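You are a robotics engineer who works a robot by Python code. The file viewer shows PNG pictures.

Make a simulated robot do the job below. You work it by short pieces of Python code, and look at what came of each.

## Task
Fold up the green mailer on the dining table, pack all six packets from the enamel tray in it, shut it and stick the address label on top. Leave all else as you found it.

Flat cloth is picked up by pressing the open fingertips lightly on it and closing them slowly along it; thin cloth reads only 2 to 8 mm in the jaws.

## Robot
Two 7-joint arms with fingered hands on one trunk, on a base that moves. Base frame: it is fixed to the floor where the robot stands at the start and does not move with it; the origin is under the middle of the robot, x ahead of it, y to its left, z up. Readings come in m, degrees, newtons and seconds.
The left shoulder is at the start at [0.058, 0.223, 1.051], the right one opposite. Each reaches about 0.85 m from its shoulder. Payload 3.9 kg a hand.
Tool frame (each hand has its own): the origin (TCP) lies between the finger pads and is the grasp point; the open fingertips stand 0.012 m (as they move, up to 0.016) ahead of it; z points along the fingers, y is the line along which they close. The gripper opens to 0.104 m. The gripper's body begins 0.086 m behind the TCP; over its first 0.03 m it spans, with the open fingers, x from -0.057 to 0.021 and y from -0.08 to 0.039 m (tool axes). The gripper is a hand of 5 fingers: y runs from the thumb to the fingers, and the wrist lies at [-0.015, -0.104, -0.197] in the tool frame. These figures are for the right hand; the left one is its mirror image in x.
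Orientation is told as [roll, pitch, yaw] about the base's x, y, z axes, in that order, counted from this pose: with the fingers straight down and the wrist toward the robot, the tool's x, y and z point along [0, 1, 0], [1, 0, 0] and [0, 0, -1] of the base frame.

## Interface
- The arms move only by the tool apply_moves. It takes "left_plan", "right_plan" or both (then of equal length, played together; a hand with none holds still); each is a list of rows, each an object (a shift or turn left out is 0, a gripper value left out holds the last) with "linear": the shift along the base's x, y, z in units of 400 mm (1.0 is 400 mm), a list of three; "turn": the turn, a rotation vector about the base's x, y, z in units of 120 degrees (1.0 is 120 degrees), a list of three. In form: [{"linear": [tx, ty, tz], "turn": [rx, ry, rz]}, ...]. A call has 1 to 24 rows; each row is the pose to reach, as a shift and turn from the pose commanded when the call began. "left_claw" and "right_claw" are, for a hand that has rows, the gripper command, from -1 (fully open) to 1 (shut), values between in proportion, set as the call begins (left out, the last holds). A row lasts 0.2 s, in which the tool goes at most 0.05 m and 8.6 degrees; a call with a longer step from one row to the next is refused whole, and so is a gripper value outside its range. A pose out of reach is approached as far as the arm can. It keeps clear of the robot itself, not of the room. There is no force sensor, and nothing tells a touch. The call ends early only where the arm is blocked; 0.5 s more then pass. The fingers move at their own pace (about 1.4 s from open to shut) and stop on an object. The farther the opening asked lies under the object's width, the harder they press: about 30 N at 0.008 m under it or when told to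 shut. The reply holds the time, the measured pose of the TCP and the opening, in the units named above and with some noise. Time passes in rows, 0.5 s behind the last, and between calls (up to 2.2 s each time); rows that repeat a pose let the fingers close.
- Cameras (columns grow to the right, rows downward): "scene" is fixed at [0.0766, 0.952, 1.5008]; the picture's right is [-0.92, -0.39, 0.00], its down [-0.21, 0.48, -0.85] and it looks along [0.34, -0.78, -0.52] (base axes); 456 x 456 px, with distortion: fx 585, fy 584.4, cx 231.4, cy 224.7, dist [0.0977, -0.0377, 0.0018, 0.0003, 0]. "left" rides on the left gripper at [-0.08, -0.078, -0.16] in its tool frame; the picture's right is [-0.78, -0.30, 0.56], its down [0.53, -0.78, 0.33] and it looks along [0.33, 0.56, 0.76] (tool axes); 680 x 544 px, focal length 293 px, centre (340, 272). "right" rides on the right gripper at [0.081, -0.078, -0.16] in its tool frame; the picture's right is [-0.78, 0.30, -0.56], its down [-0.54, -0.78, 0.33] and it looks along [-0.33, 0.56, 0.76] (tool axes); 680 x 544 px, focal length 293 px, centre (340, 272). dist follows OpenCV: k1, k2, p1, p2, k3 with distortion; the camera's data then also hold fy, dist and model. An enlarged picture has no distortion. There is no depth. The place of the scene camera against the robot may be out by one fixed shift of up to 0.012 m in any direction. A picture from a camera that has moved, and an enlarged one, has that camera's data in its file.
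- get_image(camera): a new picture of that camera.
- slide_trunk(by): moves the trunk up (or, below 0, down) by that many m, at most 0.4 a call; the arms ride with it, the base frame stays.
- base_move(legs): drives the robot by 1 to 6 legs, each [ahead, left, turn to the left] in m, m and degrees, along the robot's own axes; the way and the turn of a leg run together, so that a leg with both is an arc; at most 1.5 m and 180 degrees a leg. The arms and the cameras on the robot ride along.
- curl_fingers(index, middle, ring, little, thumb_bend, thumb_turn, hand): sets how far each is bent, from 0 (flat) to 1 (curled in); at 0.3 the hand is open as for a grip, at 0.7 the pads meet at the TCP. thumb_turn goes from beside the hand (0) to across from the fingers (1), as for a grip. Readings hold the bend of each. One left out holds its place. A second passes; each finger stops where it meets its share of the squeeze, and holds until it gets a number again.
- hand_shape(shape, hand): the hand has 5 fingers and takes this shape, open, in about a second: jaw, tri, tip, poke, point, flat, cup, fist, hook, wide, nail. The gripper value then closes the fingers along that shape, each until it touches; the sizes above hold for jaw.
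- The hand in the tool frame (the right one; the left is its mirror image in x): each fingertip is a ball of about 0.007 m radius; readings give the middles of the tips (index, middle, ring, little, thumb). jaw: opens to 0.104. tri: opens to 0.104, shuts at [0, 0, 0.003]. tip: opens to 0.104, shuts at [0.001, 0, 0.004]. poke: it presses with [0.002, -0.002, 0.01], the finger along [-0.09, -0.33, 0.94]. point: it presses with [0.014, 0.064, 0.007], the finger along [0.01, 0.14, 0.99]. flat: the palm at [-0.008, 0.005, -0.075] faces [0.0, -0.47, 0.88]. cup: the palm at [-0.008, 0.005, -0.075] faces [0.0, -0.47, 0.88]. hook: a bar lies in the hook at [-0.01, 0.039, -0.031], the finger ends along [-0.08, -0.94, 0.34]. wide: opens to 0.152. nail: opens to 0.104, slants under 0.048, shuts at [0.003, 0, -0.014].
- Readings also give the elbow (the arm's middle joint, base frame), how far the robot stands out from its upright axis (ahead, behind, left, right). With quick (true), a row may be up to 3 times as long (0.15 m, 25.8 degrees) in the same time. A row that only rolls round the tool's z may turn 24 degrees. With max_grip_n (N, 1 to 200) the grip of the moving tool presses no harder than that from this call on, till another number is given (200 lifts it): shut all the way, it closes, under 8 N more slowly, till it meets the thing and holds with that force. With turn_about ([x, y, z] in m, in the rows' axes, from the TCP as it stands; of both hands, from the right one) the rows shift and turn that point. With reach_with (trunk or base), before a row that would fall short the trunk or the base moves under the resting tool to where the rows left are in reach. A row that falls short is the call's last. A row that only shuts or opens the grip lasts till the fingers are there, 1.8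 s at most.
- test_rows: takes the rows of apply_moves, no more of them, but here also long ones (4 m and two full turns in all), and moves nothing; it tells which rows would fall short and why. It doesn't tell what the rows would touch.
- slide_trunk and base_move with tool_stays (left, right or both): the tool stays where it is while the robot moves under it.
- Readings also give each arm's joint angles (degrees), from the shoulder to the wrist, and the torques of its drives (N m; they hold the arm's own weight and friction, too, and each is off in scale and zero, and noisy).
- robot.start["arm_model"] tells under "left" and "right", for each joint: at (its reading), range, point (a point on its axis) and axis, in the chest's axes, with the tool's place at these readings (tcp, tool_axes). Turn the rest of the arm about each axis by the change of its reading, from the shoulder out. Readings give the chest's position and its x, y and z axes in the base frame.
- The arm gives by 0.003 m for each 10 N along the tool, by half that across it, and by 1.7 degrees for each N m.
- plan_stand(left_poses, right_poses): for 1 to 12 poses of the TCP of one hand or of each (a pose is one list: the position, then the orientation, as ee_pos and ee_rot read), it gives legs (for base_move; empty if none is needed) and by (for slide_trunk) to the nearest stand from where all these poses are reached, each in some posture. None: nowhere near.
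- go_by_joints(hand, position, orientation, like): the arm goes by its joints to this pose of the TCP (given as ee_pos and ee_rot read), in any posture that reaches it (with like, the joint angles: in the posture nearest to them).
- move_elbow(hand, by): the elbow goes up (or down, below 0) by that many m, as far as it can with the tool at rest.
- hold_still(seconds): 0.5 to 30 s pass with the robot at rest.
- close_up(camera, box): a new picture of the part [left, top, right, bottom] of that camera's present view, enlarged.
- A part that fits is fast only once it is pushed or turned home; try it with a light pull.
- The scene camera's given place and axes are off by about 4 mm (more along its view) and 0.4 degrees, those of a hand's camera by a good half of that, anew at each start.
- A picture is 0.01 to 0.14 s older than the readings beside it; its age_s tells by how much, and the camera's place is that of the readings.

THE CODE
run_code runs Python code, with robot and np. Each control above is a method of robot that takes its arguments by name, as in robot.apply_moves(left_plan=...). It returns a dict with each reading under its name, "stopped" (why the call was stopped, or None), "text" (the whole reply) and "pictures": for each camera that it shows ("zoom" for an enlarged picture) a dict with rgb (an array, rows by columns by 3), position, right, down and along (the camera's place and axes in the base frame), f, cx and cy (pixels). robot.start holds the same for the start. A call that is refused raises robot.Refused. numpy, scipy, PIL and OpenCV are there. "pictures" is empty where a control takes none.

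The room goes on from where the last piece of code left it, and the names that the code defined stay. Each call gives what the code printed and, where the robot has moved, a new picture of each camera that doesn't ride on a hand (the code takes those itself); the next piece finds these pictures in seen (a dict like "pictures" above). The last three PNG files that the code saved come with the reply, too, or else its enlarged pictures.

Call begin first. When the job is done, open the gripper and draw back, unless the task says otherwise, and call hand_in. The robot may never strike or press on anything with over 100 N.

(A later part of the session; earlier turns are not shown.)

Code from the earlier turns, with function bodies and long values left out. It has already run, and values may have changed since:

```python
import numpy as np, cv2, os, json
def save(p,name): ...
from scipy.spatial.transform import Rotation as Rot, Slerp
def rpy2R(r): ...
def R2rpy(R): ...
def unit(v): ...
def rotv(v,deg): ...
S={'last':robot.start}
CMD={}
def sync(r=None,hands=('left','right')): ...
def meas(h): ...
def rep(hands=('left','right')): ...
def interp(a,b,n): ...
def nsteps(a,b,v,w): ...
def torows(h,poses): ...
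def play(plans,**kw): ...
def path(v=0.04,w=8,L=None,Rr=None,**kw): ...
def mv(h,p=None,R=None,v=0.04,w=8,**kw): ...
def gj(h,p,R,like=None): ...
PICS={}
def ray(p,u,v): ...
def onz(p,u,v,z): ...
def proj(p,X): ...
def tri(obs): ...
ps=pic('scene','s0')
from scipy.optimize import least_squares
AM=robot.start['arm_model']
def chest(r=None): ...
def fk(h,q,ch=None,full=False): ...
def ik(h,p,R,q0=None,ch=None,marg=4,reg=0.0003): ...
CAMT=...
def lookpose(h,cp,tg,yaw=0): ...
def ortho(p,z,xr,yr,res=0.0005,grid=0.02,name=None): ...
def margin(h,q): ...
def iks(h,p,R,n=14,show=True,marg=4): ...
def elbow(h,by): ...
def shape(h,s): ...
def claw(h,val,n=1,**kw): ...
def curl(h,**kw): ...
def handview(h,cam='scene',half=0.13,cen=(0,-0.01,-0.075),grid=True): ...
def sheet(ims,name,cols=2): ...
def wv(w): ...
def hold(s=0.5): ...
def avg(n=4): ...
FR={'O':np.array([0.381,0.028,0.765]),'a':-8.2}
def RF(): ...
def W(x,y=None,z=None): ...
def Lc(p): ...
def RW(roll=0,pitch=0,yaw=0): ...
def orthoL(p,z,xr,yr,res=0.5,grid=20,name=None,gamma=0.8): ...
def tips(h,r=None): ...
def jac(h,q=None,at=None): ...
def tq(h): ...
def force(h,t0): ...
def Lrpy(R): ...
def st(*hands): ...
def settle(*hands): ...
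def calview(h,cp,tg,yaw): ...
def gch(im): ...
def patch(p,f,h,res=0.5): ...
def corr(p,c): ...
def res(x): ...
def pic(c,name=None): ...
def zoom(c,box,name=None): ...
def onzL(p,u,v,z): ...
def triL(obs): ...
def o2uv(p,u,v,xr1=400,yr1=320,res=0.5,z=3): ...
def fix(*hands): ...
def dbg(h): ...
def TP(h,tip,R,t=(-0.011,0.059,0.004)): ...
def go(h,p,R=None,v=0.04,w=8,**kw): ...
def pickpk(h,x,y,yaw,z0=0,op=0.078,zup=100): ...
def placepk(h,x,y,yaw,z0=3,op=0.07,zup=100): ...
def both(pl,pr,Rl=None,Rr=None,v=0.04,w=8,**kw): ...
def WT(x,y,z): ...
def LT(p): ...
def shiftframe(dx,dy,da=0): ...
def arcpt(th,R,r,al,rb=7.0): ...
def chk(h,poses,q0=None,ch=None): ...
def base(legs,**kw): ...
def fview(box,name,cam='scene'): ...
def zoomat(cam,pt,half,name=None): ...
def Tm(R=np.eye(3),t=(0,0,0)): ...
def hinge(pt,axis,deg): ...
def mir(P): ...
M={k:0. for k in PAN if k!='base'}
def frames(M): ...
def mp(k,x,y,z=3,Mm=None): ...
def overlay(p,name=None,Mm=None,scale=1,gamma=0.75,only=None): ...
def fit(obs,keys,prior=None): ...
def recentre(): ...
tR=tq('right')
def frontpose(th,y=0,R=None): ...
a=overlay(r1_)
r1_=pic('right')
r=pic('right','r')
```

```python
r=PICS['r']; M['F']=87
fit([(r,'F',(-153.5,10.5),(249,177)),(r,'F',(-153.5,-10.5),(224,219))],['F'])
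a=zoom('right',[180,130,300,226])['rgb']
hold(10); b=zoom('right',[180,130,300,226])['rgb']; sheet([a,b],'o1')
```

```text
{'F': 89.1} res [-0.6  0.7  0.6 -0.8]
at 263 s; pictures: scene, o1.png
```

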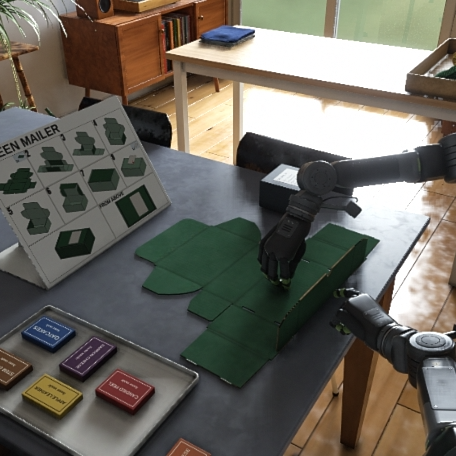

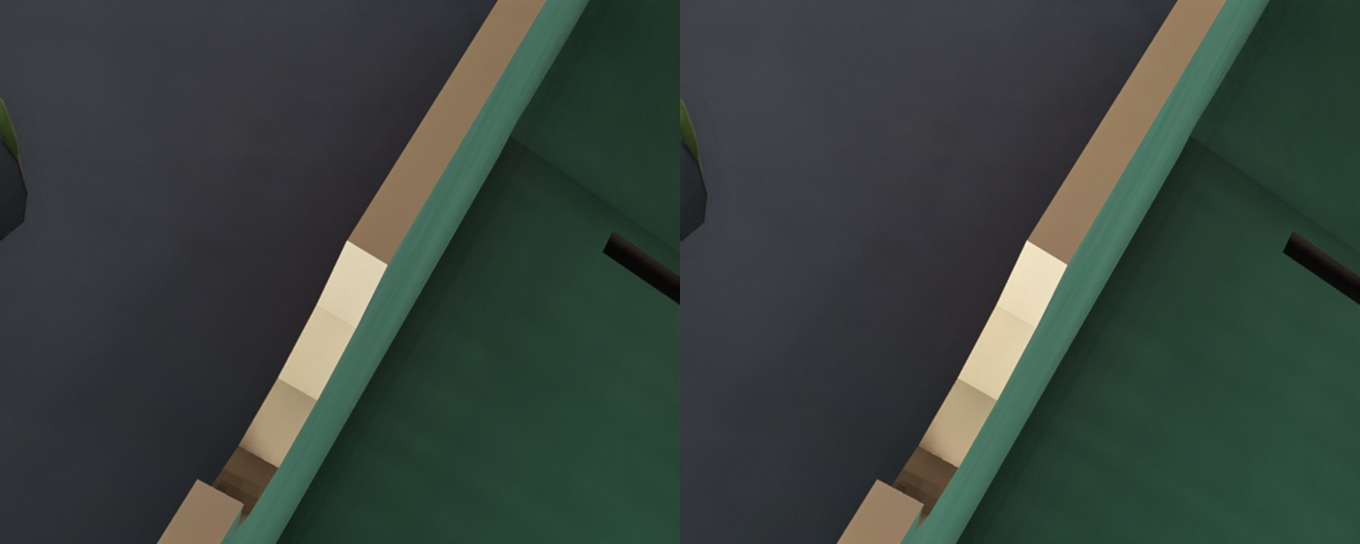

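```python
M['F']=88.5
go('right',(18,0,130),v=0.02); recentre()
go('left',(-200,200,150),RW(0,-20,-20)); 
shape('left','flat'); r_=curl('left',index=0.1,middle=0.1,ring=0.1,little=0.05,thumb_bend=0.0,thumb_turn=0.0); hold(1); print(S['last']['left_bend'],S['last']['left_fingertips'])
P=np.array([0.33,-0.02,1.02]); d=unit(P+[0,0,0.05]-ps['position'])
x=-d; y=unit(np.cross([0,0,-1],x)); z=np.cross(x,y); RV=np.stack([x,y,z],1)
mv('right',P,RV); claw('right',-1,n=4); shape('right','flat'); curl('right',index=0.1,middle=0.1,ring=0.1,little=0.05,thumb_bend=0.0,thumb_turn=0.0); hold(1)
a=handview('right',half=0.11,cen=(0,0.02,-0.07)); print(S['last']['right_bend'],S['last']['right_fingertips'])
curl('right',index=0.55,middle=0.55,ring=0.55,little=0.55,thumb_bend=0.3,thumb_turn=0.0); hold(1)
b=handview('right',half=0.11,cen=(0,0.02,-0.07)); print(S['last']['right_bend'],S['last']['right_fingertips'])
shape('right','jaw'); curl('right',index=0.55,middle=0.55,ring=0.55,little=0.55,thumb_bend=0.3,thumb_turn=0.0); hold(1)
c=handview('right',half=0.11,cen=(0,0.02,-0.07)); print(S['last']['right_bend'],S['last']['right_fingertips'])
curl('right',index=0.2,middle=0.2,ring=0.2,little=0.2,thumb_bend=0.6,thumb_turn=0.3); hold(1)
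d=handview('right',half=0.11,cen=(0,0.02,-0.07)); print(S['last']['right_bend'],S['last']['right_fingertips'])
sheet([a,b,c,d],'h')
```

```text
frame in table coords [-38.8  -4.7   0. ] -4.1729352008717555
[0.1, 0.1, 0.1, 0.04, 0.32, 0.0] [[-0.0099, 0.0854, -0.0129], [0.0112, 0.0922, -0.0081], [0.0313, 0.0853, -0.0139], [0.0529, 0.0726, -0.033], [-0.108, -0.0251, -0.0806]]
[0.09, 0.1, 0.1, 0.04, 0.0, 0.02] [[0.0089, 0.0855, -0.0143], [-0.0113, 0.092, -0.0068], [-0.0303, 0.086, -0.013], [-0.0544, 0.073, -0.0328], [0.1074, -0.0461, -0.0897]]
[0.55, 0.55, 0.55, 0.55, 0.34, 0.02] [[0.0061, 0.0266, 0.0029], [-0.011, 0.0271, 0.0036], [-0.028, 0.0266, 0.001], [-0.0484, 0.0283, -0.013], [0.1078, -0.0277, -0.0796]]
[0.55, 0.55, 0.55, 0.55, 0.34, 0.39] [[0.0055, 0.0261, 0.0048], [-0.0111, 0.0276, 0.0034], [-0.0281, 0.0264, 0.0003], [-0.0429, 0.0291, -0.0123], [0.0845, -0.0511, -0.0326]]
[0.22, 0.2, 0.2, 0.2, 0.6, 0.28] [[0.0072, 0.0691, -0.0028], [-0.0111, 0.0764, 0.0001], [-0.0295, 0.0728, -0.0048], [-0.0469, 0.0636, -0.0238], [0.0813, -0.0109, -0.0317]]
at 288 s; pictures: scene, h.png
```

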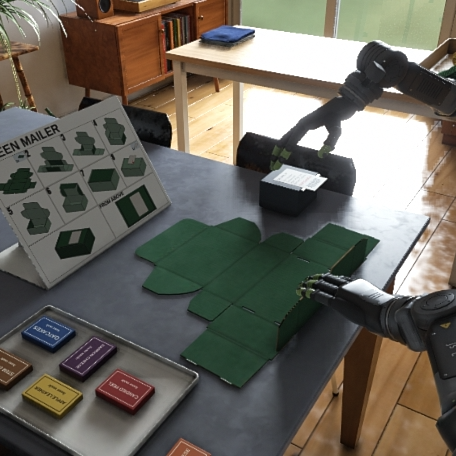

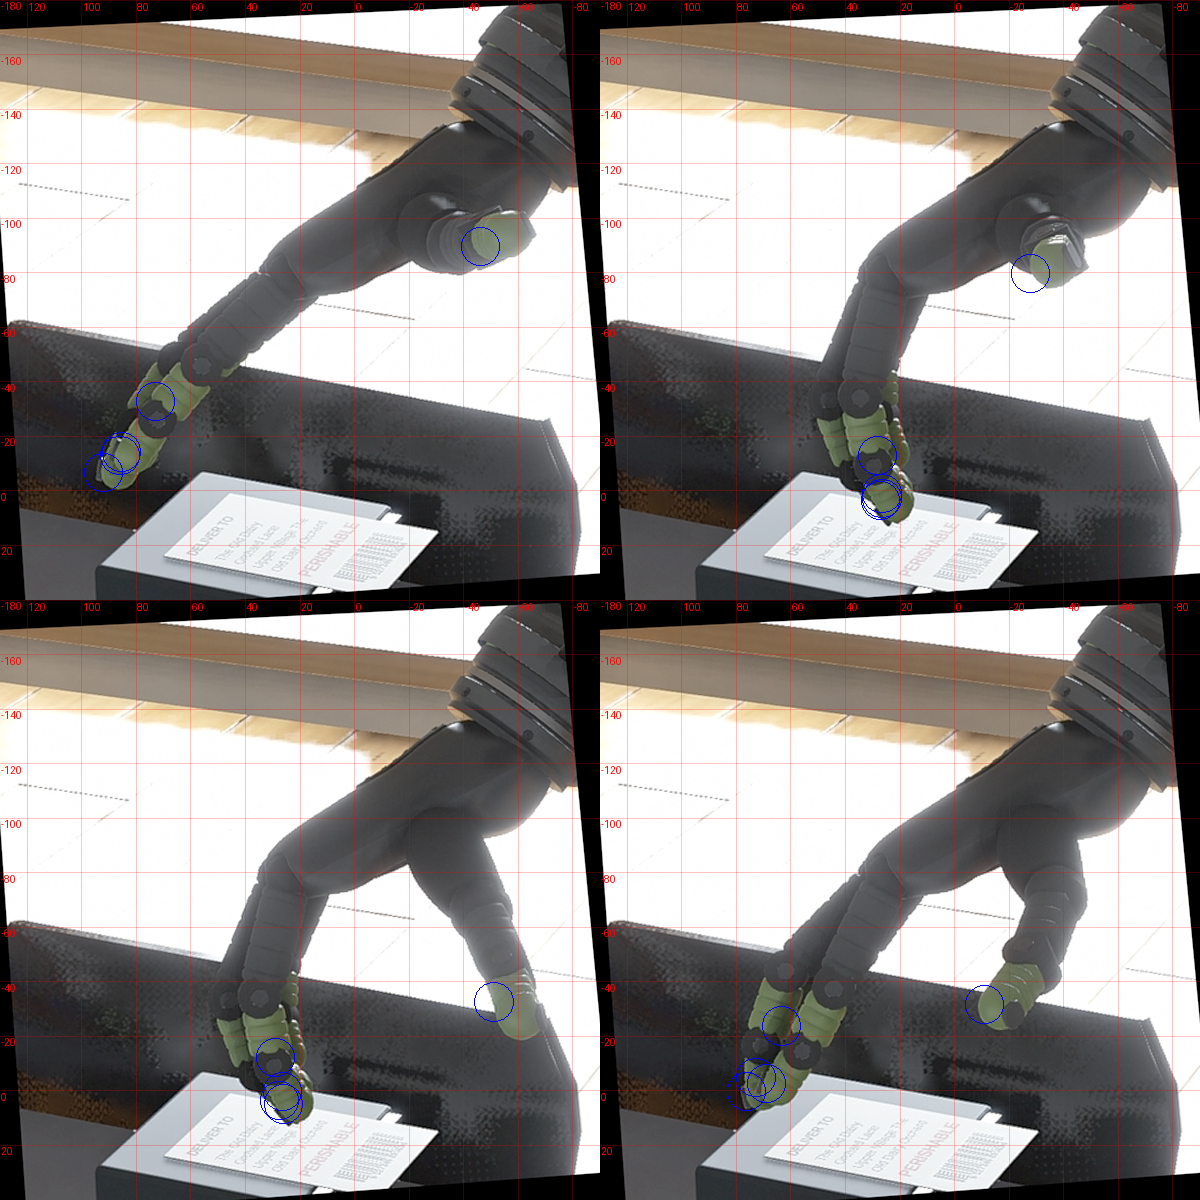

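```python
curl('right',index=0.55,middle=0.55,ring=0.55,little=0.55,thumb_bend=0.0,thumb_turn=0.0)
def RFD(f,d,ang=40):
    "tool orientation from finger direction f and dorsal direction d (box frame); finger is ang deg from tool z"
    f=unit(f); d=unit(np.array(d)-f*(f@np.array(d,float))); a=np.radians(ang)
    y=f*np.sin(a)+d*np.cos(a); z=f*np.cos(a)-d*np.sin(a); return RF()@np.stack([np.cross(y,z),y,z],1)
FT=(-0.0112,0.092,-0.0075)
def backpose(th,r,y,g,off=8.5,phi=None):
    Q=rotv([0,-1,0],th); Qh=rotv([0,-1,0],th if phi is None else phi); g=np.radians(g)
    R=RFD(Qh@[0,-np.cos(g),-np.sin(g)],Qh@[0,np.sin(g),-np.cos(g)])
    tip=np.array([72,0,1.5])+Q@[r,y,-off]
    return TP('left',tip,R,FT),R
BP=[backpose(0,165,200,25,off=-7),backpose(15,160,88,15),backpose(45,150,85,-8),backpose(90,65,80,-12),backpose(134,62,80,-20)]
def chest_at(bx,by,hd,dz):
    "base position in box frame mm, heading rel. box, chest height"
    off=np.interp(dz,[0.9,1.0565,1.2154],[0.05,0.018,-0.025]); pt=np.interp(dz,[0.9,1.0565,1.2154],[19,9.7,0.9])
    Rz=RF()@rotv([0,0,1],hd); p=W(bx,by,0)+Rz@[off,0,0]; p[2]=dz
    return p,Rz@rotv([0,1,0],pt)
print('base now',Lc(np.r_[S['last']['robot x, y, heading'][:2],0.76]),S['last']['robot x, y, heading'][2]-FR['a'])
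for cand in [(-350,60,0,1.12),(-380,130,-10,1.1),(-380,160,-20,1.12)]:
    ch=chest_at(*cand); print(cand)
    chk('left',BP,q0=[70,50,-70,60,80,-60,120],ch=ch)
    chk('right',[(W(-32,70,12),RW(0,0,5))],q0=[50,30,-70,110,20,-70,70],ch=ch)
```

```text
base now [-500.4  -39.5   -0.5] 4.372935200871755
(-350, 60, 0, 1.12)
   [248.2 216.6  99.3] [ 60.  30. -44.  43. 119. -85.  85.] 30 0.0 elbow [-66.2 434.7 196. ]
   [217.2 120.1 121.2] [ 50.  26. -39.  62. 121. -70.  78.] 43 0.0 elbow [-93.3 417.5 148.5]
   [144.5 148.4 156.9] [ 44.  22. -28.  59. 131. -88.  42.] 27 0.0 elbow [-110.5  399.8  122.2]
   [ 17.9 147.9  77.7] [ 27.  26. -24.  78. 121. -90.  -1.] 25 0.0 elbow [-185.2  420.9   84.4]
   [-10.5 155.9  23.6] [ 24.  29. -24.  89. 108. -88. -36.] 27 0.0 elbow [-203.   438.2   85.9]
   [-32.  70.  12.] [  46.   17.  -81.  129.    6. -109.   80.] 6 0.0 elbow [-103.8 -240.2  114.3]
(-380, 130, -10, 1.1)
   [248.2 216.6  99.3] [ 56.  40. -42.  59. 122. -74.  94.] 41 0.0 elbow [-60.9 503.5 172.2]
   [217.2 120.1 121.2] [ 48.  33. -38.  70. 122. -60.  84.] 42 0.0 elbow [-74.1 472.8 131.5]
   [144.5 148.4 156.9] [ 40.  27. -25.  69. 132. -77.  45.] 32 0.0 elbow [-99.6 452.9  96.3]
   [ 17.9 147.9  77.7] [ 25.  29. -21.  86. 122. -79.   3.] 36 0.0 elbow [-167.9  474.8   62.9]
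   [-10.5 155.9  23.6] [ 22.  32. -21.  96. 107. -78. -29.] 37 0.0 elbow [-177.9  492.8   67.6]
   [-32.  70.  12.] [  53.   23.  -78.  129.   16. -100.   72.] 15 0.0 elbow [-171.5 -242.5  123.8]
(-380, 160, -20, 1.12)
   [248.2 216.6  99.3] [ 42.  50. -36.  68. 127. -66.  94.] 37 0.0 elbow [-49.  537.8 187.5]
   [217.2 120.1 121.2] [ 37.  41. -33.  77. 125. -53.  82.] 39 0.0 elbow [-58.  501.4 146.1]
   [144.5 148.4 156.9] [ 29.  33. -18.  75. 135. -72.  42.] 29 0.0 elbow [-89.2 479.3 107.1]
   [ 17.9 147.9  77.7] [ 14.  32. -14.  89. 123. -74.  -0.] 41 0.0 elbow [-155.   499.2   80.7]
   [-10.5 155.9  23.6] [ 11.  35. -14. 100. 107. -72. -31.] 43 0.0 elbow [-163.6  517.9   87.7]
   [-32.  70.  12.] [ 54.  21. -80. 123.  18. -89.  65.] 21 0.0 elbow [-233.7 -233.8  147.4]
at 290 s; pictures: scene
```

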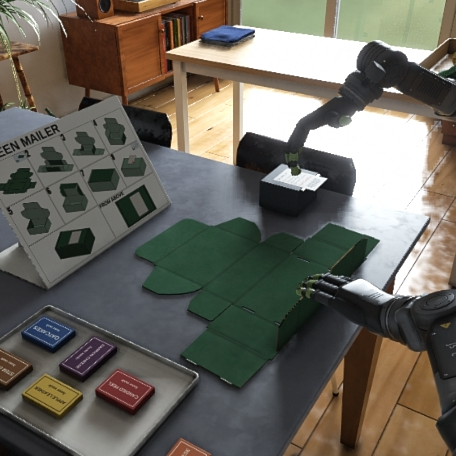

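```python
def ike(h,p,R,q0,ch=None,ez=250):
    lim=np.array(AM[h]['range']); q0=np.clip(np.array(q0,float),lim[:,0]+2.1,lim[:,1]-2.1)
    def f(q):
        P,Rt,pts=fk(h,q,ch,full=True)
        return np.r_[(P-p),0.2*Rot.from_matrix(Rt@R.T).as_rotvec(),0.01*(pts[3][2]-0.7605-ez/1000),1e-5*np.radians(q-q0)]
    s=least_squares(f,q0,bounds=(lim[:,0]+2,lim[:,1]-2),x_scale=50,max_nfev=80)
    return s.x,np.linalg.norm(s.fun[:6])
def chke(h,poses,q0=None,ch=None,ez=250):
    q=q0 if q0 is not None else S['last'][h+'_joint angles']
    for p,R in poses:
        q,e=ike(h,p,R,q,ch,ez); pts=fk(h,q,ch,full=True)[2]; print('  ',Lc(p),np.round(q),round(margin(h,q)),round(e,4),'elbow',Lc(pts[3]).round(),'wrist',Lc(pts[5]).round())
for cand in [(-380,150,-18,1.13),(-380,150,-18,1.19)]:
    ch=chest_at(*cand); print(cand)
    chke('left',BP,q0=[70,50,-70,60,80,-60,120],ch=ch,ez=260)
    chke('right',[(W(-32,45,12),RW(0,0,5))],q0=[50,30,-70,110,20,-70,70],ch=ch)
```

```text
(-380, 150, -18, 1.13)
   [248.2 216.6  99.3] [ 64.  54. -78.  63. 156. -59.  78.] 8 0.0 elbow [-28. 540. 260.] wrist [233. 434. 149.]
   [217.2 120.1 121.2] [ 58.  49. -73.  73. 162. -44.  60.] 2 0.0 elbow [-27. 517. 230.] wrist [200. 343. 128.]
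   [144.5 148.4 156.9] [ 42.  44. -50.  70. 162. -66.  26.] 2 0.0 elbow [-60. 510. 175.] wrist [188. 358.  92.]
   [ 17.9 147.9  77.7] [ 37.  52. -62.  86. 162. -59. -26.] 2 0.0 elbow [-84. 550. 187.] wrist [109. 352.  63.]
   [-10.5 155.9  23.6] [ 57.  59. -89.  96. 162. -44. -67.] 2 0.0 elbow [-55. 565. 249.] wrist [ 85. 345.  95.]
   [-32.  45.  12.] [  74.   25. -102.  124.   25.  -79.   85.] 20 0.0 elbow [-184. -275.  250.] wrist [-135.   21.  209.]
(-380, 150, -18, 1.19)
   [248.2 216.6  99.3] [ 49.  41. -55.  44. 139. -69.  76.] 25 0.0 elbow [-43. 492. 260.] wrist [233. 434. 149.]
   [217.2 120.1 121.2] [ 51.  40. -70.  56. 162. -52.  53.] 2 0.0 elbow [-38. 479. 258.] wrist [200. 343. 128.]
   [144.5 148.4 156.9] [ 41.  35. -53.  51. 162. -75.  18.] 2 0.0 elbow [-63. 469. 220.] wrist [188. 358.  92.]
   [ 17.9 147.9  77.7] [ 35.  43. -64.  69. 162. -66. -33.] 2 0.0 elbow [-91. 515. 221.] wrist [109. 352.  63.]
   [-10.5 155.9  23.6] [ 42.  51. -79.  82. 156. -50. -69.] 8 0.0 elbow [-77. 541. 260.] wrist [ 85. 345.  95.]
   [-32.  45.  12.] [ 56.  26. -96. 114.  16. -73.  76.] 30 0.0 elbow [-235. -262.  250.] wrist [-135.   21.  209.]
at 290 s; pictures: none, as the robot has not moved
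```

```python
def backpose(th,r,y,g,be=0,off=8.5):
    Q=rotv([0,-1,0],th)@rotv([0,0,-1],be); g=np.radians(g)
    R=RFD(Q@[0,-np.cos(g),-np.sin(g)],Q@[0,np.sin(g),-np.cos(g)])
    tip=np.array([72,0,1.5])+rotv([0,-1,0],th)@[r,y,-off]
    return TP('left',tip,R,FT),R
BP=[backpose(0,165,200,25,off=-7),backpose(15,160,88,15),backpose(45,150,85,-8,10),backpose(70,100,80,-18,22),backpose(90,65,75,-25,28),backpose(134,62,70,-40,25)]
ch=chest_at(-380,150,-18,1.19)
chke('left',BP,q0=[70,50,-70,60,80,-60,120],ch=ch,ez=240)
go('left',(-150,300,220),RW(0,0,0)); go('right',(-100,-150,250),RW(0,0,0))
def base_to(bx,by,hd,**kw):
    x,y,h=S['last']['robot x, y, heading']; tg=W(bx,by,0); d=rotv([0,0,1],-h)@[tg[0]-x,tg[1]-y,0]; dh=FR['a']+hd-h
    legs=[[float(d[0]),float(d[1]),0.]]
    if abs(dh)>0.5: legs.append([0.,0.,float(dh)])
    base(legs,**kw)
base_to(-380,150,-18); st()
```

```text
[248.2 216.6  99.3] [ 44.  38. -39.  44. 125. -73.  80.] 39 0.0 elbow [-52. 481. 240.] wrist [233. 434. 149.]
   [217.2 120.1 121.2] [ 46.  38. -59.  56. 151. -54.  59.] 13 0.0 elbow [-49. 475. 240.] wrist [200. 343. 128.]
   [152.2 145.4 164.6] [ 48.  34. -56.  46. 154. -81.  25.] 10 0.0 elbow [-40. 455. 240.] wrist [222. 354. 126.]
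   [ 75.4 144.5 147.2] [ 45.  38. -53.  63. 136. -81.  16.] 28 0.0 elbow [-51. 480. 240.] wrist [201. 329. 164.]
   [ 34.8 140.6 114. ] [ 43.  41. -53.  75. 123. -76.  11.] 39 0.0 elbow [-60. 495. 240.] wrist [169. 305. 184.]
   [-15.  146.2  70.2] [ 37.  47. -52. 101.  94. -64.   3.] 43 0.0 elbow [-85. 530. 240.] wrist [ 81. 277. 224.]
base [0.0089, 0.263, -30.5] None chest [-396.9  164.6  433.6]
L tcp [-10.2 236.2 122.4] rpy [ -0.2 -22.8 -42.3] err [0. 0. 0.] w 0.1654 bend [0.08, 0.1, 0.1, 0.04, 0.02, 0.0] q [ 22  78 -66 144 -16 -44  79]
R tcp [-51.7 -93.5 251.4] rpy [  0.1  -0.2 -21.9] err [0. 0. 0.] w 0.1407 bend [0.55, 0.55, 0.55, 0.54, 0.02, 0.0] q [  68   42  -61  136   47 -108   79]
at 295 s; pictures: scene
```

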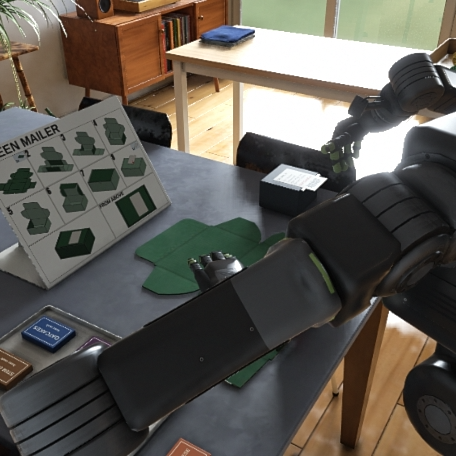

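```python
def play(plans,**kw):
    n=len(next(iter(plans.values())))
    for i in range(0,n,24):
        args={h+'_plan':torows(h,ps[i:i+24]) for h,ps in plans.items()}
        r=robot.apply_moves(**args,**kw); S['last']=r
        for h,ps in plans.items(): CMD[h]=ps[i:i+24][-1]
        bad=r['stopped']
        for h in plans:
            e=np.linalg.norm(meas(h)[0]-CMD[h][0]); an=np.degrees(Rot.from_matrix(meas(h)[1]@CMD[h][1].T).magnitude())
            if e>0.014 or an>6: bad=bad or f'{h} off by {e*1000:.0f} mm, {an:.0f} deg'
        if bad:
            print('STOPPED:',bad,'|',[l for l in r['text'].split('\n') if not l.startswith(('left_','right_','time','trunk','robot x','stands','chest'))]); sync(r,list(plans)); raise RuntimeError('move cut short')
    return True
def jpath(h,q1,n=8,q0=None):
    q0=np.array(S['last'][h+'_joint angles'] if q0 is None else q0); out=[]
    for k in range(1,n+1):
        q=q0+(q1-q0)*k/n; p,R,pts=fk(h,q,full=True); out.append((p,R))
        tp=Lc(p+np.array(S['last'][h+'_fingertips'])@R.T)
        print('  tcp',Lc(p).round(),'lowest tip',tp[np.argmin(tp[:,2])].round(),'cam',Lc(p+R@CAMT[h][0]).round(),'wrist',Lc(pts[5]).round(),'elbow',Lc(pts[3]).round())
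    return out
p,R=backpose(0,150,200,25,off=-110)
q,e=ike('left',p,R,[45,38,-45,50,125,-70,80],ez=280); print(q,e)
way=jpath('left',q)
```

```text
[ 44.2949  49.9973 -42.5203  68.3492 128.2625 -65.4763  96.5209] 1.8824820681740085e-09
  tcp [ 34. 264.  82.] lowest tip [119. 236. 108.] cam [-92. 262. 230.] wrist [-77. 365. 247.] elbow [-146.  646.  338.]
  tcp [ 68. 282.  53.] lowest tip [161. 279.  60.] cam [-19. 262. 226.] wrist [-27. 366. 237.] elbow [-136.  635.  325.]
  tcp [ 94. 290.  37.] lowest tip [177. 329.  22.] cam [ 55. 270. 227.] wrist [ 23. 370. 234.] elbow [-124.  623.  313.]
  tcp [115. 285.  36.] lowest tip [180. 337.  -4.] cam [124. 288. 231.] wrist [ 70. 378. 234.] elbow [-112.  610.  303.]
  tcp [136. 268.  52.] lowest tip [177. 323. -11.] cam [186. 312. 235.] wrist [114. 389. 238.] elbow [-100.  595.  294.]
  tcp [162. 244.  85.] lowest tip [193. 278.   4.] cam [238. 340. 238.] wrist [154. 402. 244.] elbow [-87. 580. 288.]
  tcp [194. 224. 137.] lowest tip [202. 237.  45.] cam [280. 367. 238.] wrist [189. 418. 249.] elbow [-75. 564. 283.]
  tcp [233. 217. 202.] lowest tip [222. 200. 111.] cam [313. 391. 236.] wrist [218. 434. 252.] elbow [-62. 546. 280.]
at 295 s; pictures: none, as the robot has not moved
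```

```python
def lifted(h,way,zmin=105):
    out=[]
    for p,R in way:
        tp=Lc(p+np.array(S['last'][h+'_fingertips'])@R.T); out.append((p+[0,0,max(0,zmin-tp[:,2].min())/1000],R))
    return out
way=lifted('left',way)
path(L=way); st('left'); print(tips('left'),Lc(S['last']['left_elbow']))
go('right',(-32,45,150),RW(0,0,5)); st('right'); print(tips('right'))
l=pic('left'); r=pic('right'); sheet([overlay(l),overlay(r)],'o1')
```

```text
L tcp [234.8 215.6 202.1] rpy [179.   74.9 -90.9] err [ 1.6 -0.9 -0.2] w 0.1658 bend [0.08, 0.1, 0.1, 0.04, 0.02, 0.0] q [ 42  48 -36  68 124 -68  98]
[[244.7 206.8 114.2]
 [223.2 199.4 111. ]
 [204.3 206.3 115.1]
 [181.6 228.5 123.7]
 [341.2 313.2 222.5]] [-65.7 535.7 271.4]
R tcp [-33.3  44.4 149.6] rpy [0. 0. 5.] err [-1.3 -0.6 -0.4] w 0.1407 bend [0.55, 0.55, 0.55, 0.54, 0.02, 0.0] q [ 64  27 -81 128  32 -89  70]
[[ -7.6  52.2 145.6]
 [ -5.1  36.1 145.4]
 [ -4.   18.6 149.7]
 [ -1.4   4.5 161.4]
 [-88.3 147.  239.3]]
at 302 s; pictures: scene, o1.png
```

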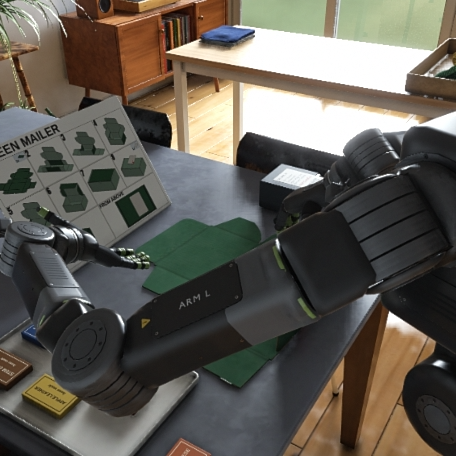

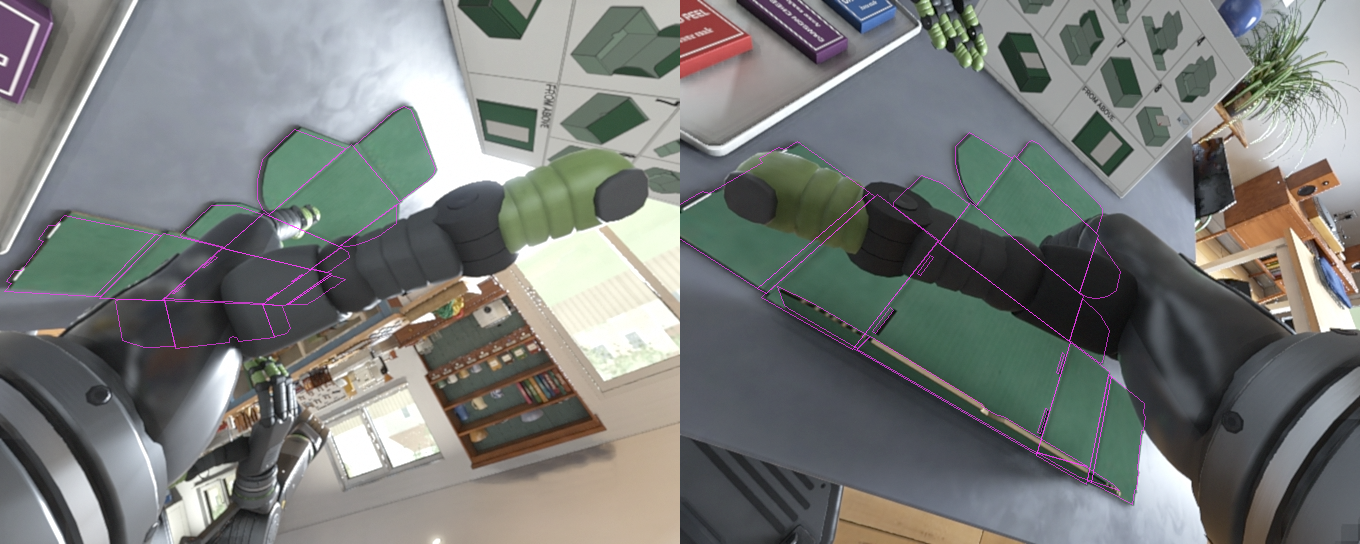

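```python
go('right',(-31,45,24),v=0.025); tR=tq('right'); print(tips('right')[:3])
for z in [14,11,9]:
    go('right',(-31,45,z),v=0.005); print(z,tips('right')[:3].tolist(),force('right',tR))
st('right')
mv('left',*backpose(0,163,192,25,off=-22),v=0.02); st('left'); print(tips('left')[:3].tolist()); tL=tq('left')
for o in [-12,-8,-6,-4.5]:
    mv('left',*backpose(0,163,192,25,off=o),v=0.005); print(o,tips('left')[:3].tolist(),force('left',tL),S['last']['left_bend'][:3])
sheet([zoomat('left',(235,175,5),45)['rgb'],zoomat('right',(235,175,5),60)['rgb']],'o1')
```

```text
[[-8.  53.  19. ]
 [-5.5 36.8 18.8]
 [-4.5 19.3 23. ]]
14 [[-5.8, 52.8, 10.9], [-4.5, 36.5, 11.4], [-2.3, 19.2, 14.9]] [-0.5  0.   2.4]
11 [[-5.9, 52.9, 10.6], [-4.7, 36.6, 11.1], [-2.5, 19.2, 14.6]] [ 0.9 -0.3  5. ]
9 [[-5.6, 54.2, 11.2], [-3.1, 36.9, 11.4], [-3.4, 19.1, 14.3]] [-1.4 -2.5  8.7]
R tcp [-32.6  44.9  14. ] rpy [ 0.1 -0.6  4.8] err [-1.6 -0.1  5. ] w 0.1398 bend [0.55, 0.54, 0.55, 0.54, 0.01, 0.0] q [ 51  28 -91 114  14 -73  72]
L tcp [247.8 207.5 114.9] rpy [179.5  75.  -90.4] err [ 1.6 -1.1  0.6] w 0.1659 bend [0.08, 0.1, 0.1, 0.04, 0.02, 0.0] q [ 43  38 -38  48 123 -72  83]
[[257.8, 198.9, 27.0], [236.4, 191.5, 23.8], [217.4, 198.3, 27.8]]
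-12 [[259.1, 202.2, 17.9], [237.7, 194.8, 14.7], [218.7, 201.7, 18.7]] [ 0.6 -0.7 -1. ] [0.08, 0.1, 0.1]
-8 [[257.7, 201.3, 13.3], [236.3, 193.9, 10.0], [217.3, 200.7, 14.1]] [ 0.1  0.3 -0.7] [0.08, 0.1, 0.1]
-6 [[259.2, 201.5, 10.1], [237.8, 194.1, 6.9], [218.8, 200.9, 10.9]] [ 0.8  1.  -0.9] [0.08, 0.1, 0.1]
-4.5 [[258.1, 202.1, 10.6], [236.7, 194.7, 7.4], [217.7, 201.5, 11.4]] [ 0.4  0.3 -0. ] [0.08, 0.1, 0.1]
at 313 s; pictures: scene, o1.png
```

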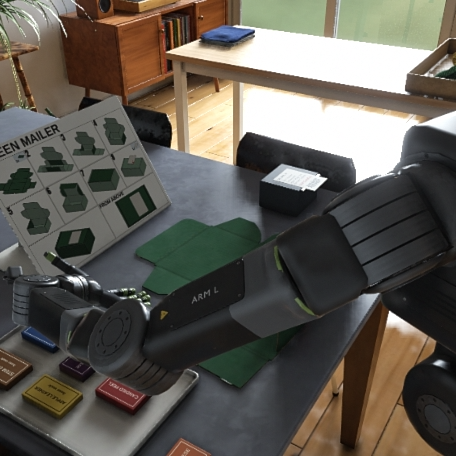

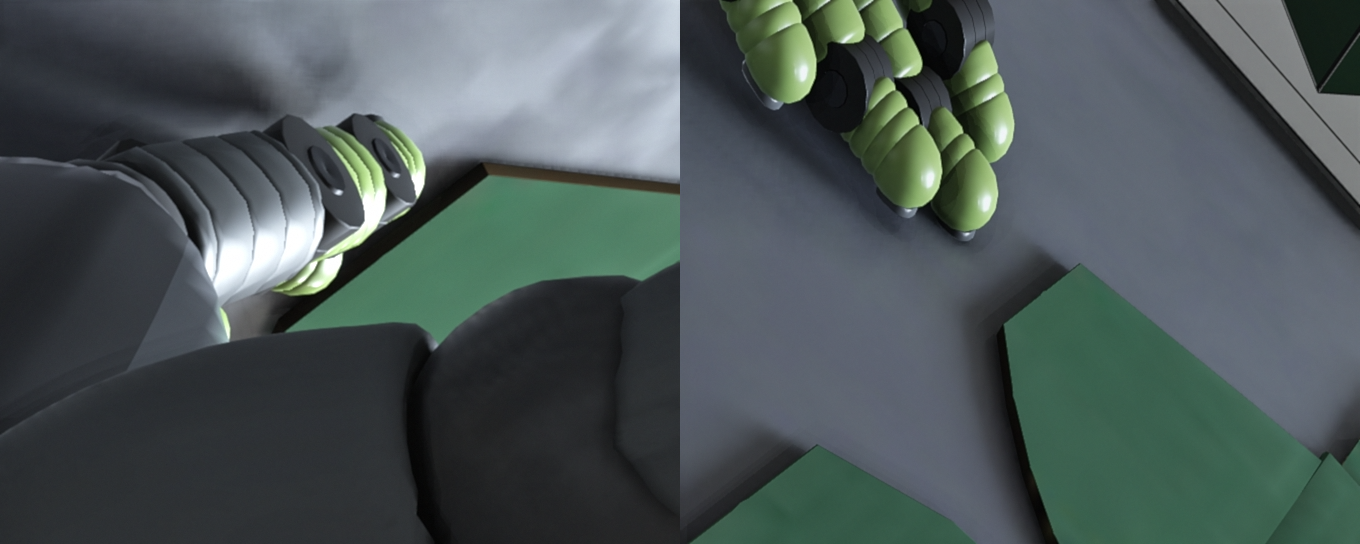

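```python
mv('left',*backpose(0,163,190,22,off=-3.5),v=0.005); print(tips('left')[1],force('left',tL))
ims=[]
for y in [179,173,166]:
    mv('left',*backpose(0,163,y,22,off=-3.5),v=0.003); print(y,tips('left')[:3].tolist(),force('left',tL),S['last']['left_bend'][:3])
    ims+= [overlay(zoomat('right',(235,170,5),50),only=['DL','lid','eBL'])]
ims.append(zoomat('left',(235,170,5),45)['rgb'])
sheet(ims,'o1')
```

```text
[236.8 189.4   6.7] [0.5 1.7 0.6]
179 [[256.8, 188.3, 9.2], [234.3, 180.2, 6.4], [216.4, 187.8, 9.8]] [1.2 2.  1.9] [0.08, 0.1, 0.1]
173 [[256.1, 181.8, 8.9], [238.4, 173.2, 7.6], [215.7, 181.5, 9.7]] [-1.1  2.6  3.1] [0.08, 0.11, 0.1]
166 [[258.3, 177.6, 10.9], [232.6, 169.6, 7.2], [217.9, 177.2, 11.4]] [1.1 5.4 2.4] [0.08, 0.1, 0.1]
at 316 s; pictures: scene, o1.png
```

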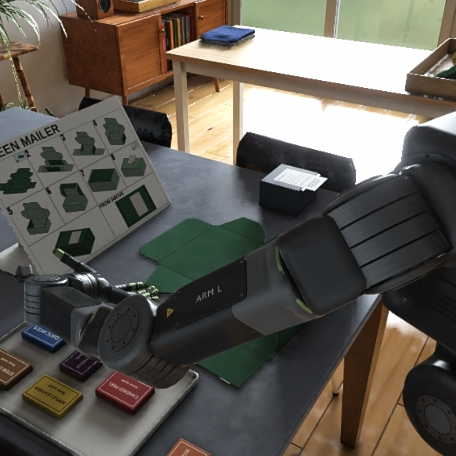

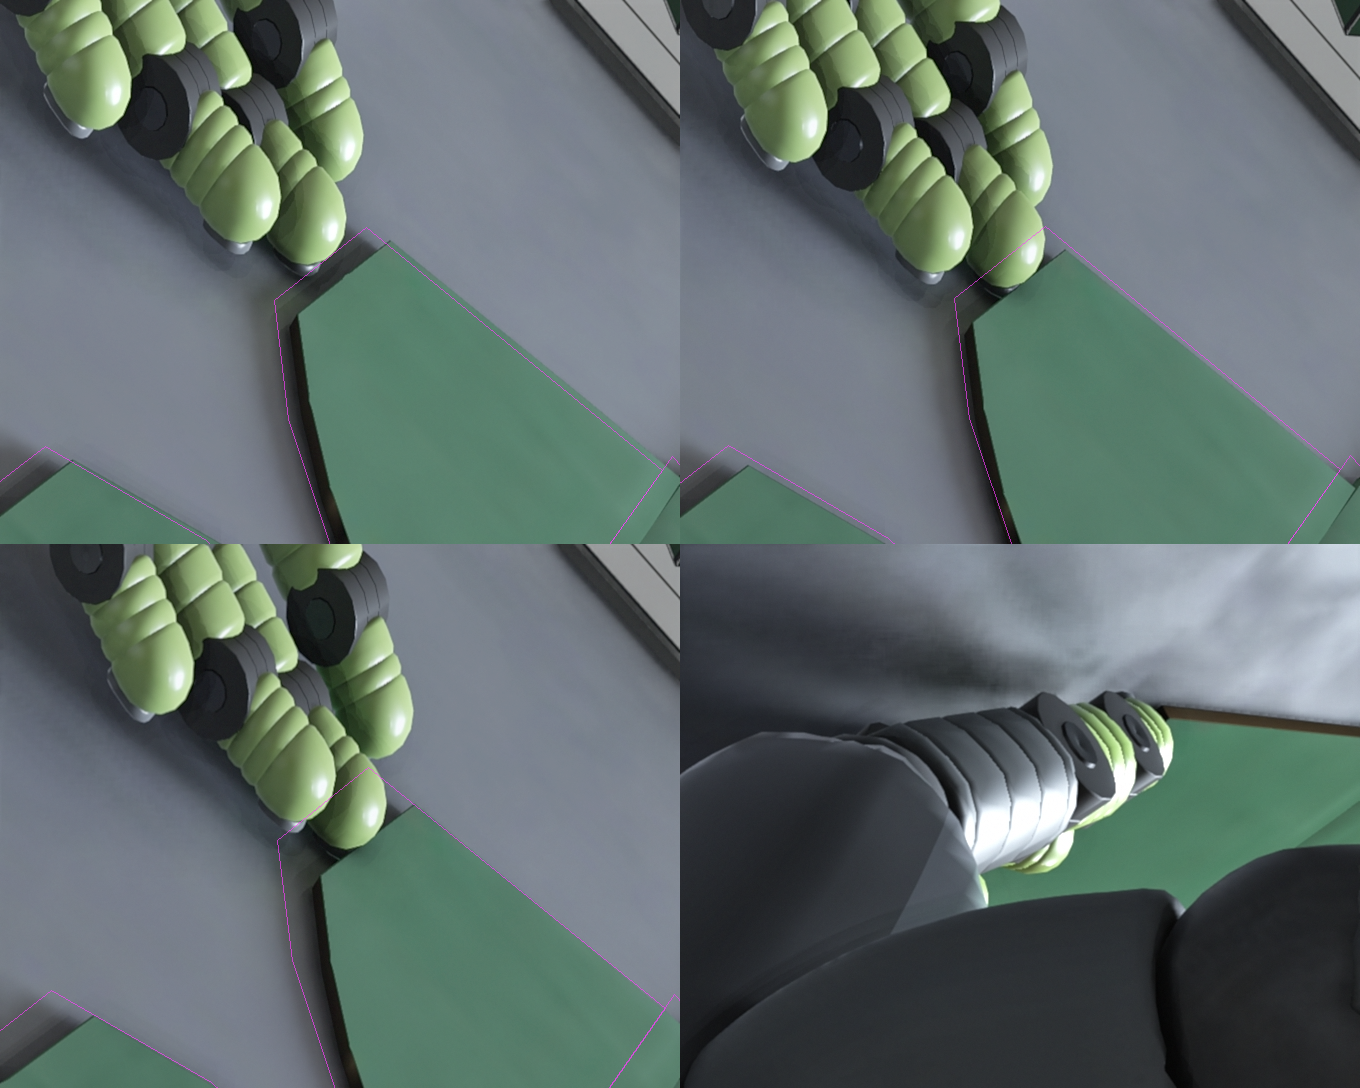

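```python
ims=[]
for y,o in [(165,-8),(163,-13),(160,-20)]:
    mv('left',*backpose(0,163,y,22,off=o),v=0.003); print(y,tips('left')[:3].tolist(),force('left',tL),S['last']['left_bend'][:3])
    ims+= [overlay(zoomat('right',(235,170,5),50),only=['DL','lid','eBL'])]
ims.append(zoomat('left',(235,170,5),45)['rgb'])
sheet(ims,'o1')
```

```text
165 [[258.2, 175.3, 13.6], [231.7, 168.6, 8.3], [217.8, 174.8, 14.2]] [ 1.8  3.6 -0.4] [0.08, 0.08, 0.1]
163 [[255.8, 172.7, 19.5], [228.9, 166.9, 9.1], [215.4, 172.3, 20.1]] [ 1.   2.4 -0.4] [0.08, 0.05, 0.1]
160 [[257.1, 168.8, 25.5], [228.4, 165.7, 10.4], [216.7, 168.3, 26.1]] [ 1.   1.3 -1.4] [0.08, 0.02, 0.1]
at 319 s; pictures: scene, o1.png
```

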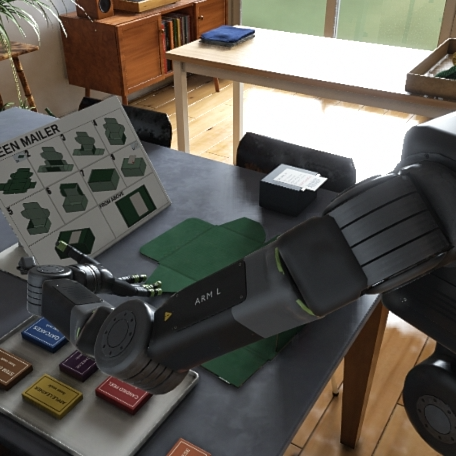

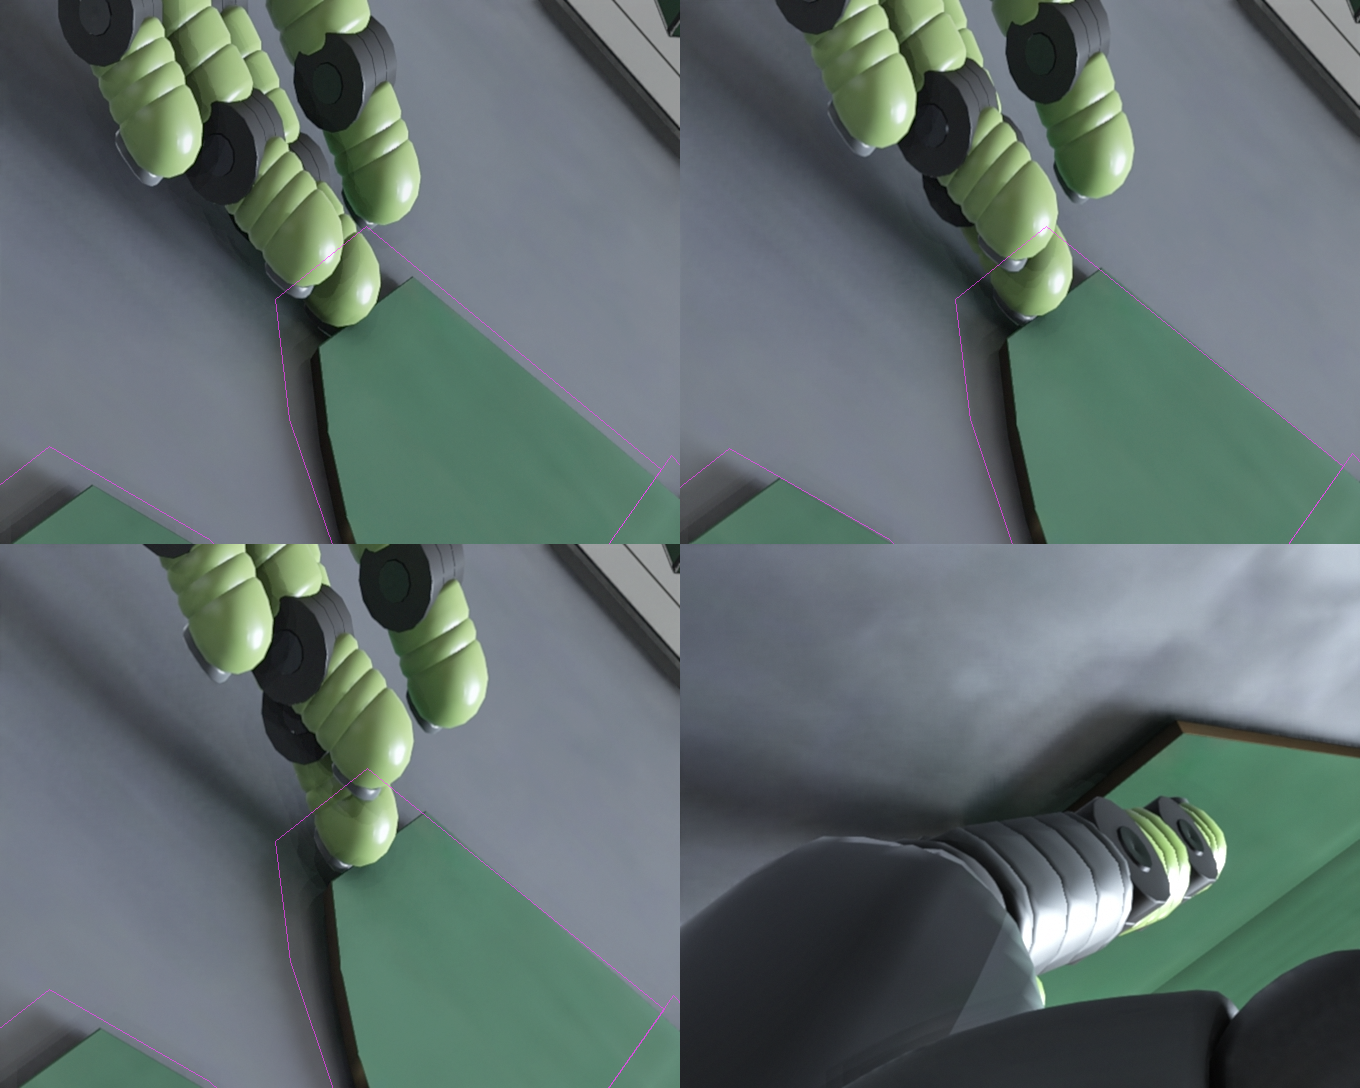

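```python
ims=[]
mv('left',*backpose(0,163,162,22,off=-12),v=0.003); 
curl('left',middle=0.2); print(tips('left')[:3].tolist(),force('left',tL),S['last']['left_bend'][:3])
ims+= [overlay(zoomat('right',(235,170,5),50),only=['DL','lid','eBL']),zoomat('left',(235,170,5),45)['rgb']]
sheet(ims,'o1')
```

```text
[[255.7, 173.1, 17.1], [236.5, 166.7, 6.6], [214.3, 173.1, 18.9]] [-0.1  2.5 -0.2] [0.08, 0.05, 0.1]
at 322 s; pictures: scene, o1.png
```

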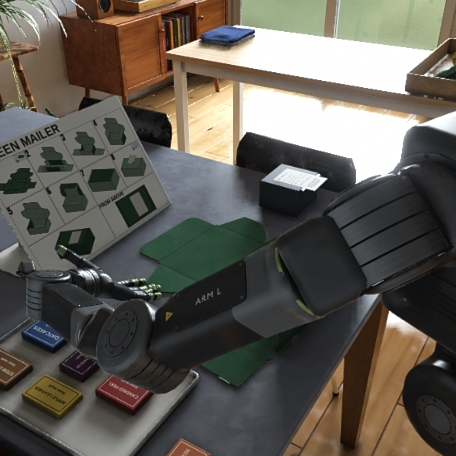

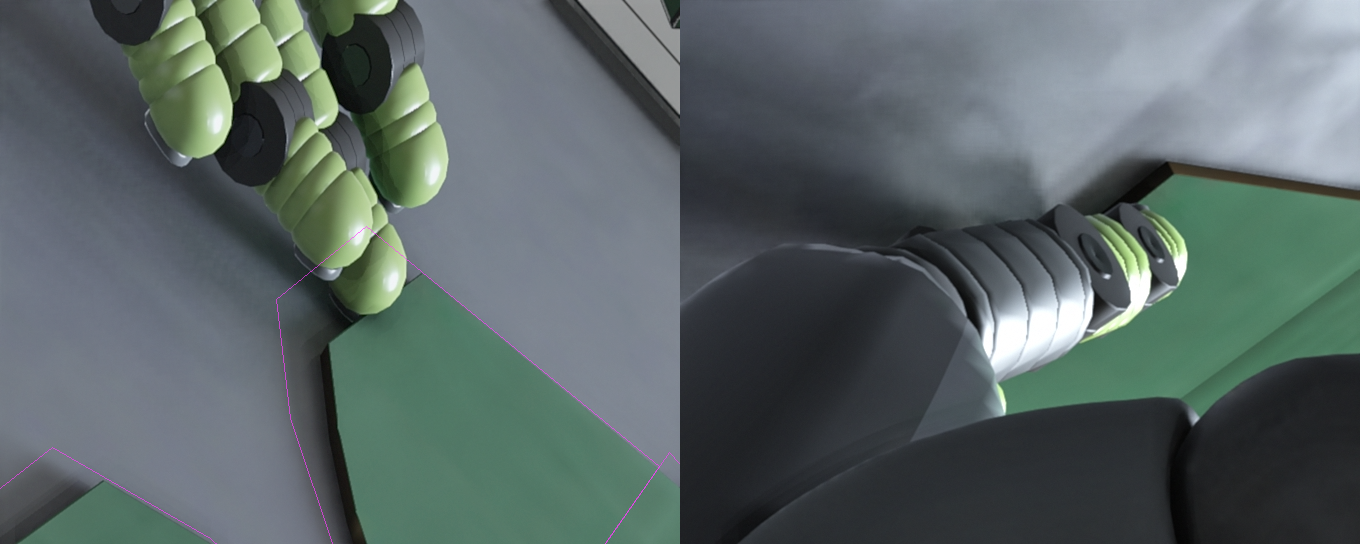

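```python
mv('left',*backpose(0,163,163,22,off=-7),v=0.003,max_grip_n=200); print(tips('left')[:3].tolist(),force('left',tL),S['last']['left_bend'][:3])
curl('left',middle=0.2); print(tips('left')[:3].tolist(),force('left',tL),S['last']['left_bend'][:3])
ims= [overlay(zoomat('right',(235,170,5),50),only=['DL','lid','eBL']),zoomat('left',(235,170,5),45)['rgb']]
sheet(ims,'o1')
```

```text
[[255.8, 172.0, 15.5], [243.7, 165.2, 7.3], [214.5, 172.6, 15.8]] [-0.3  2.4 -0.2] [0.09, 0.07, 0.1]
[[256.1, 172.0, 15.4], [231.6, 161.6, 26.1], [214.8, 172.5, 15.7]] [ 0.2  1.6 -0.8] [0.09, 0.18, 0.1]
at 324 s; pictures: scene, o1.png
```

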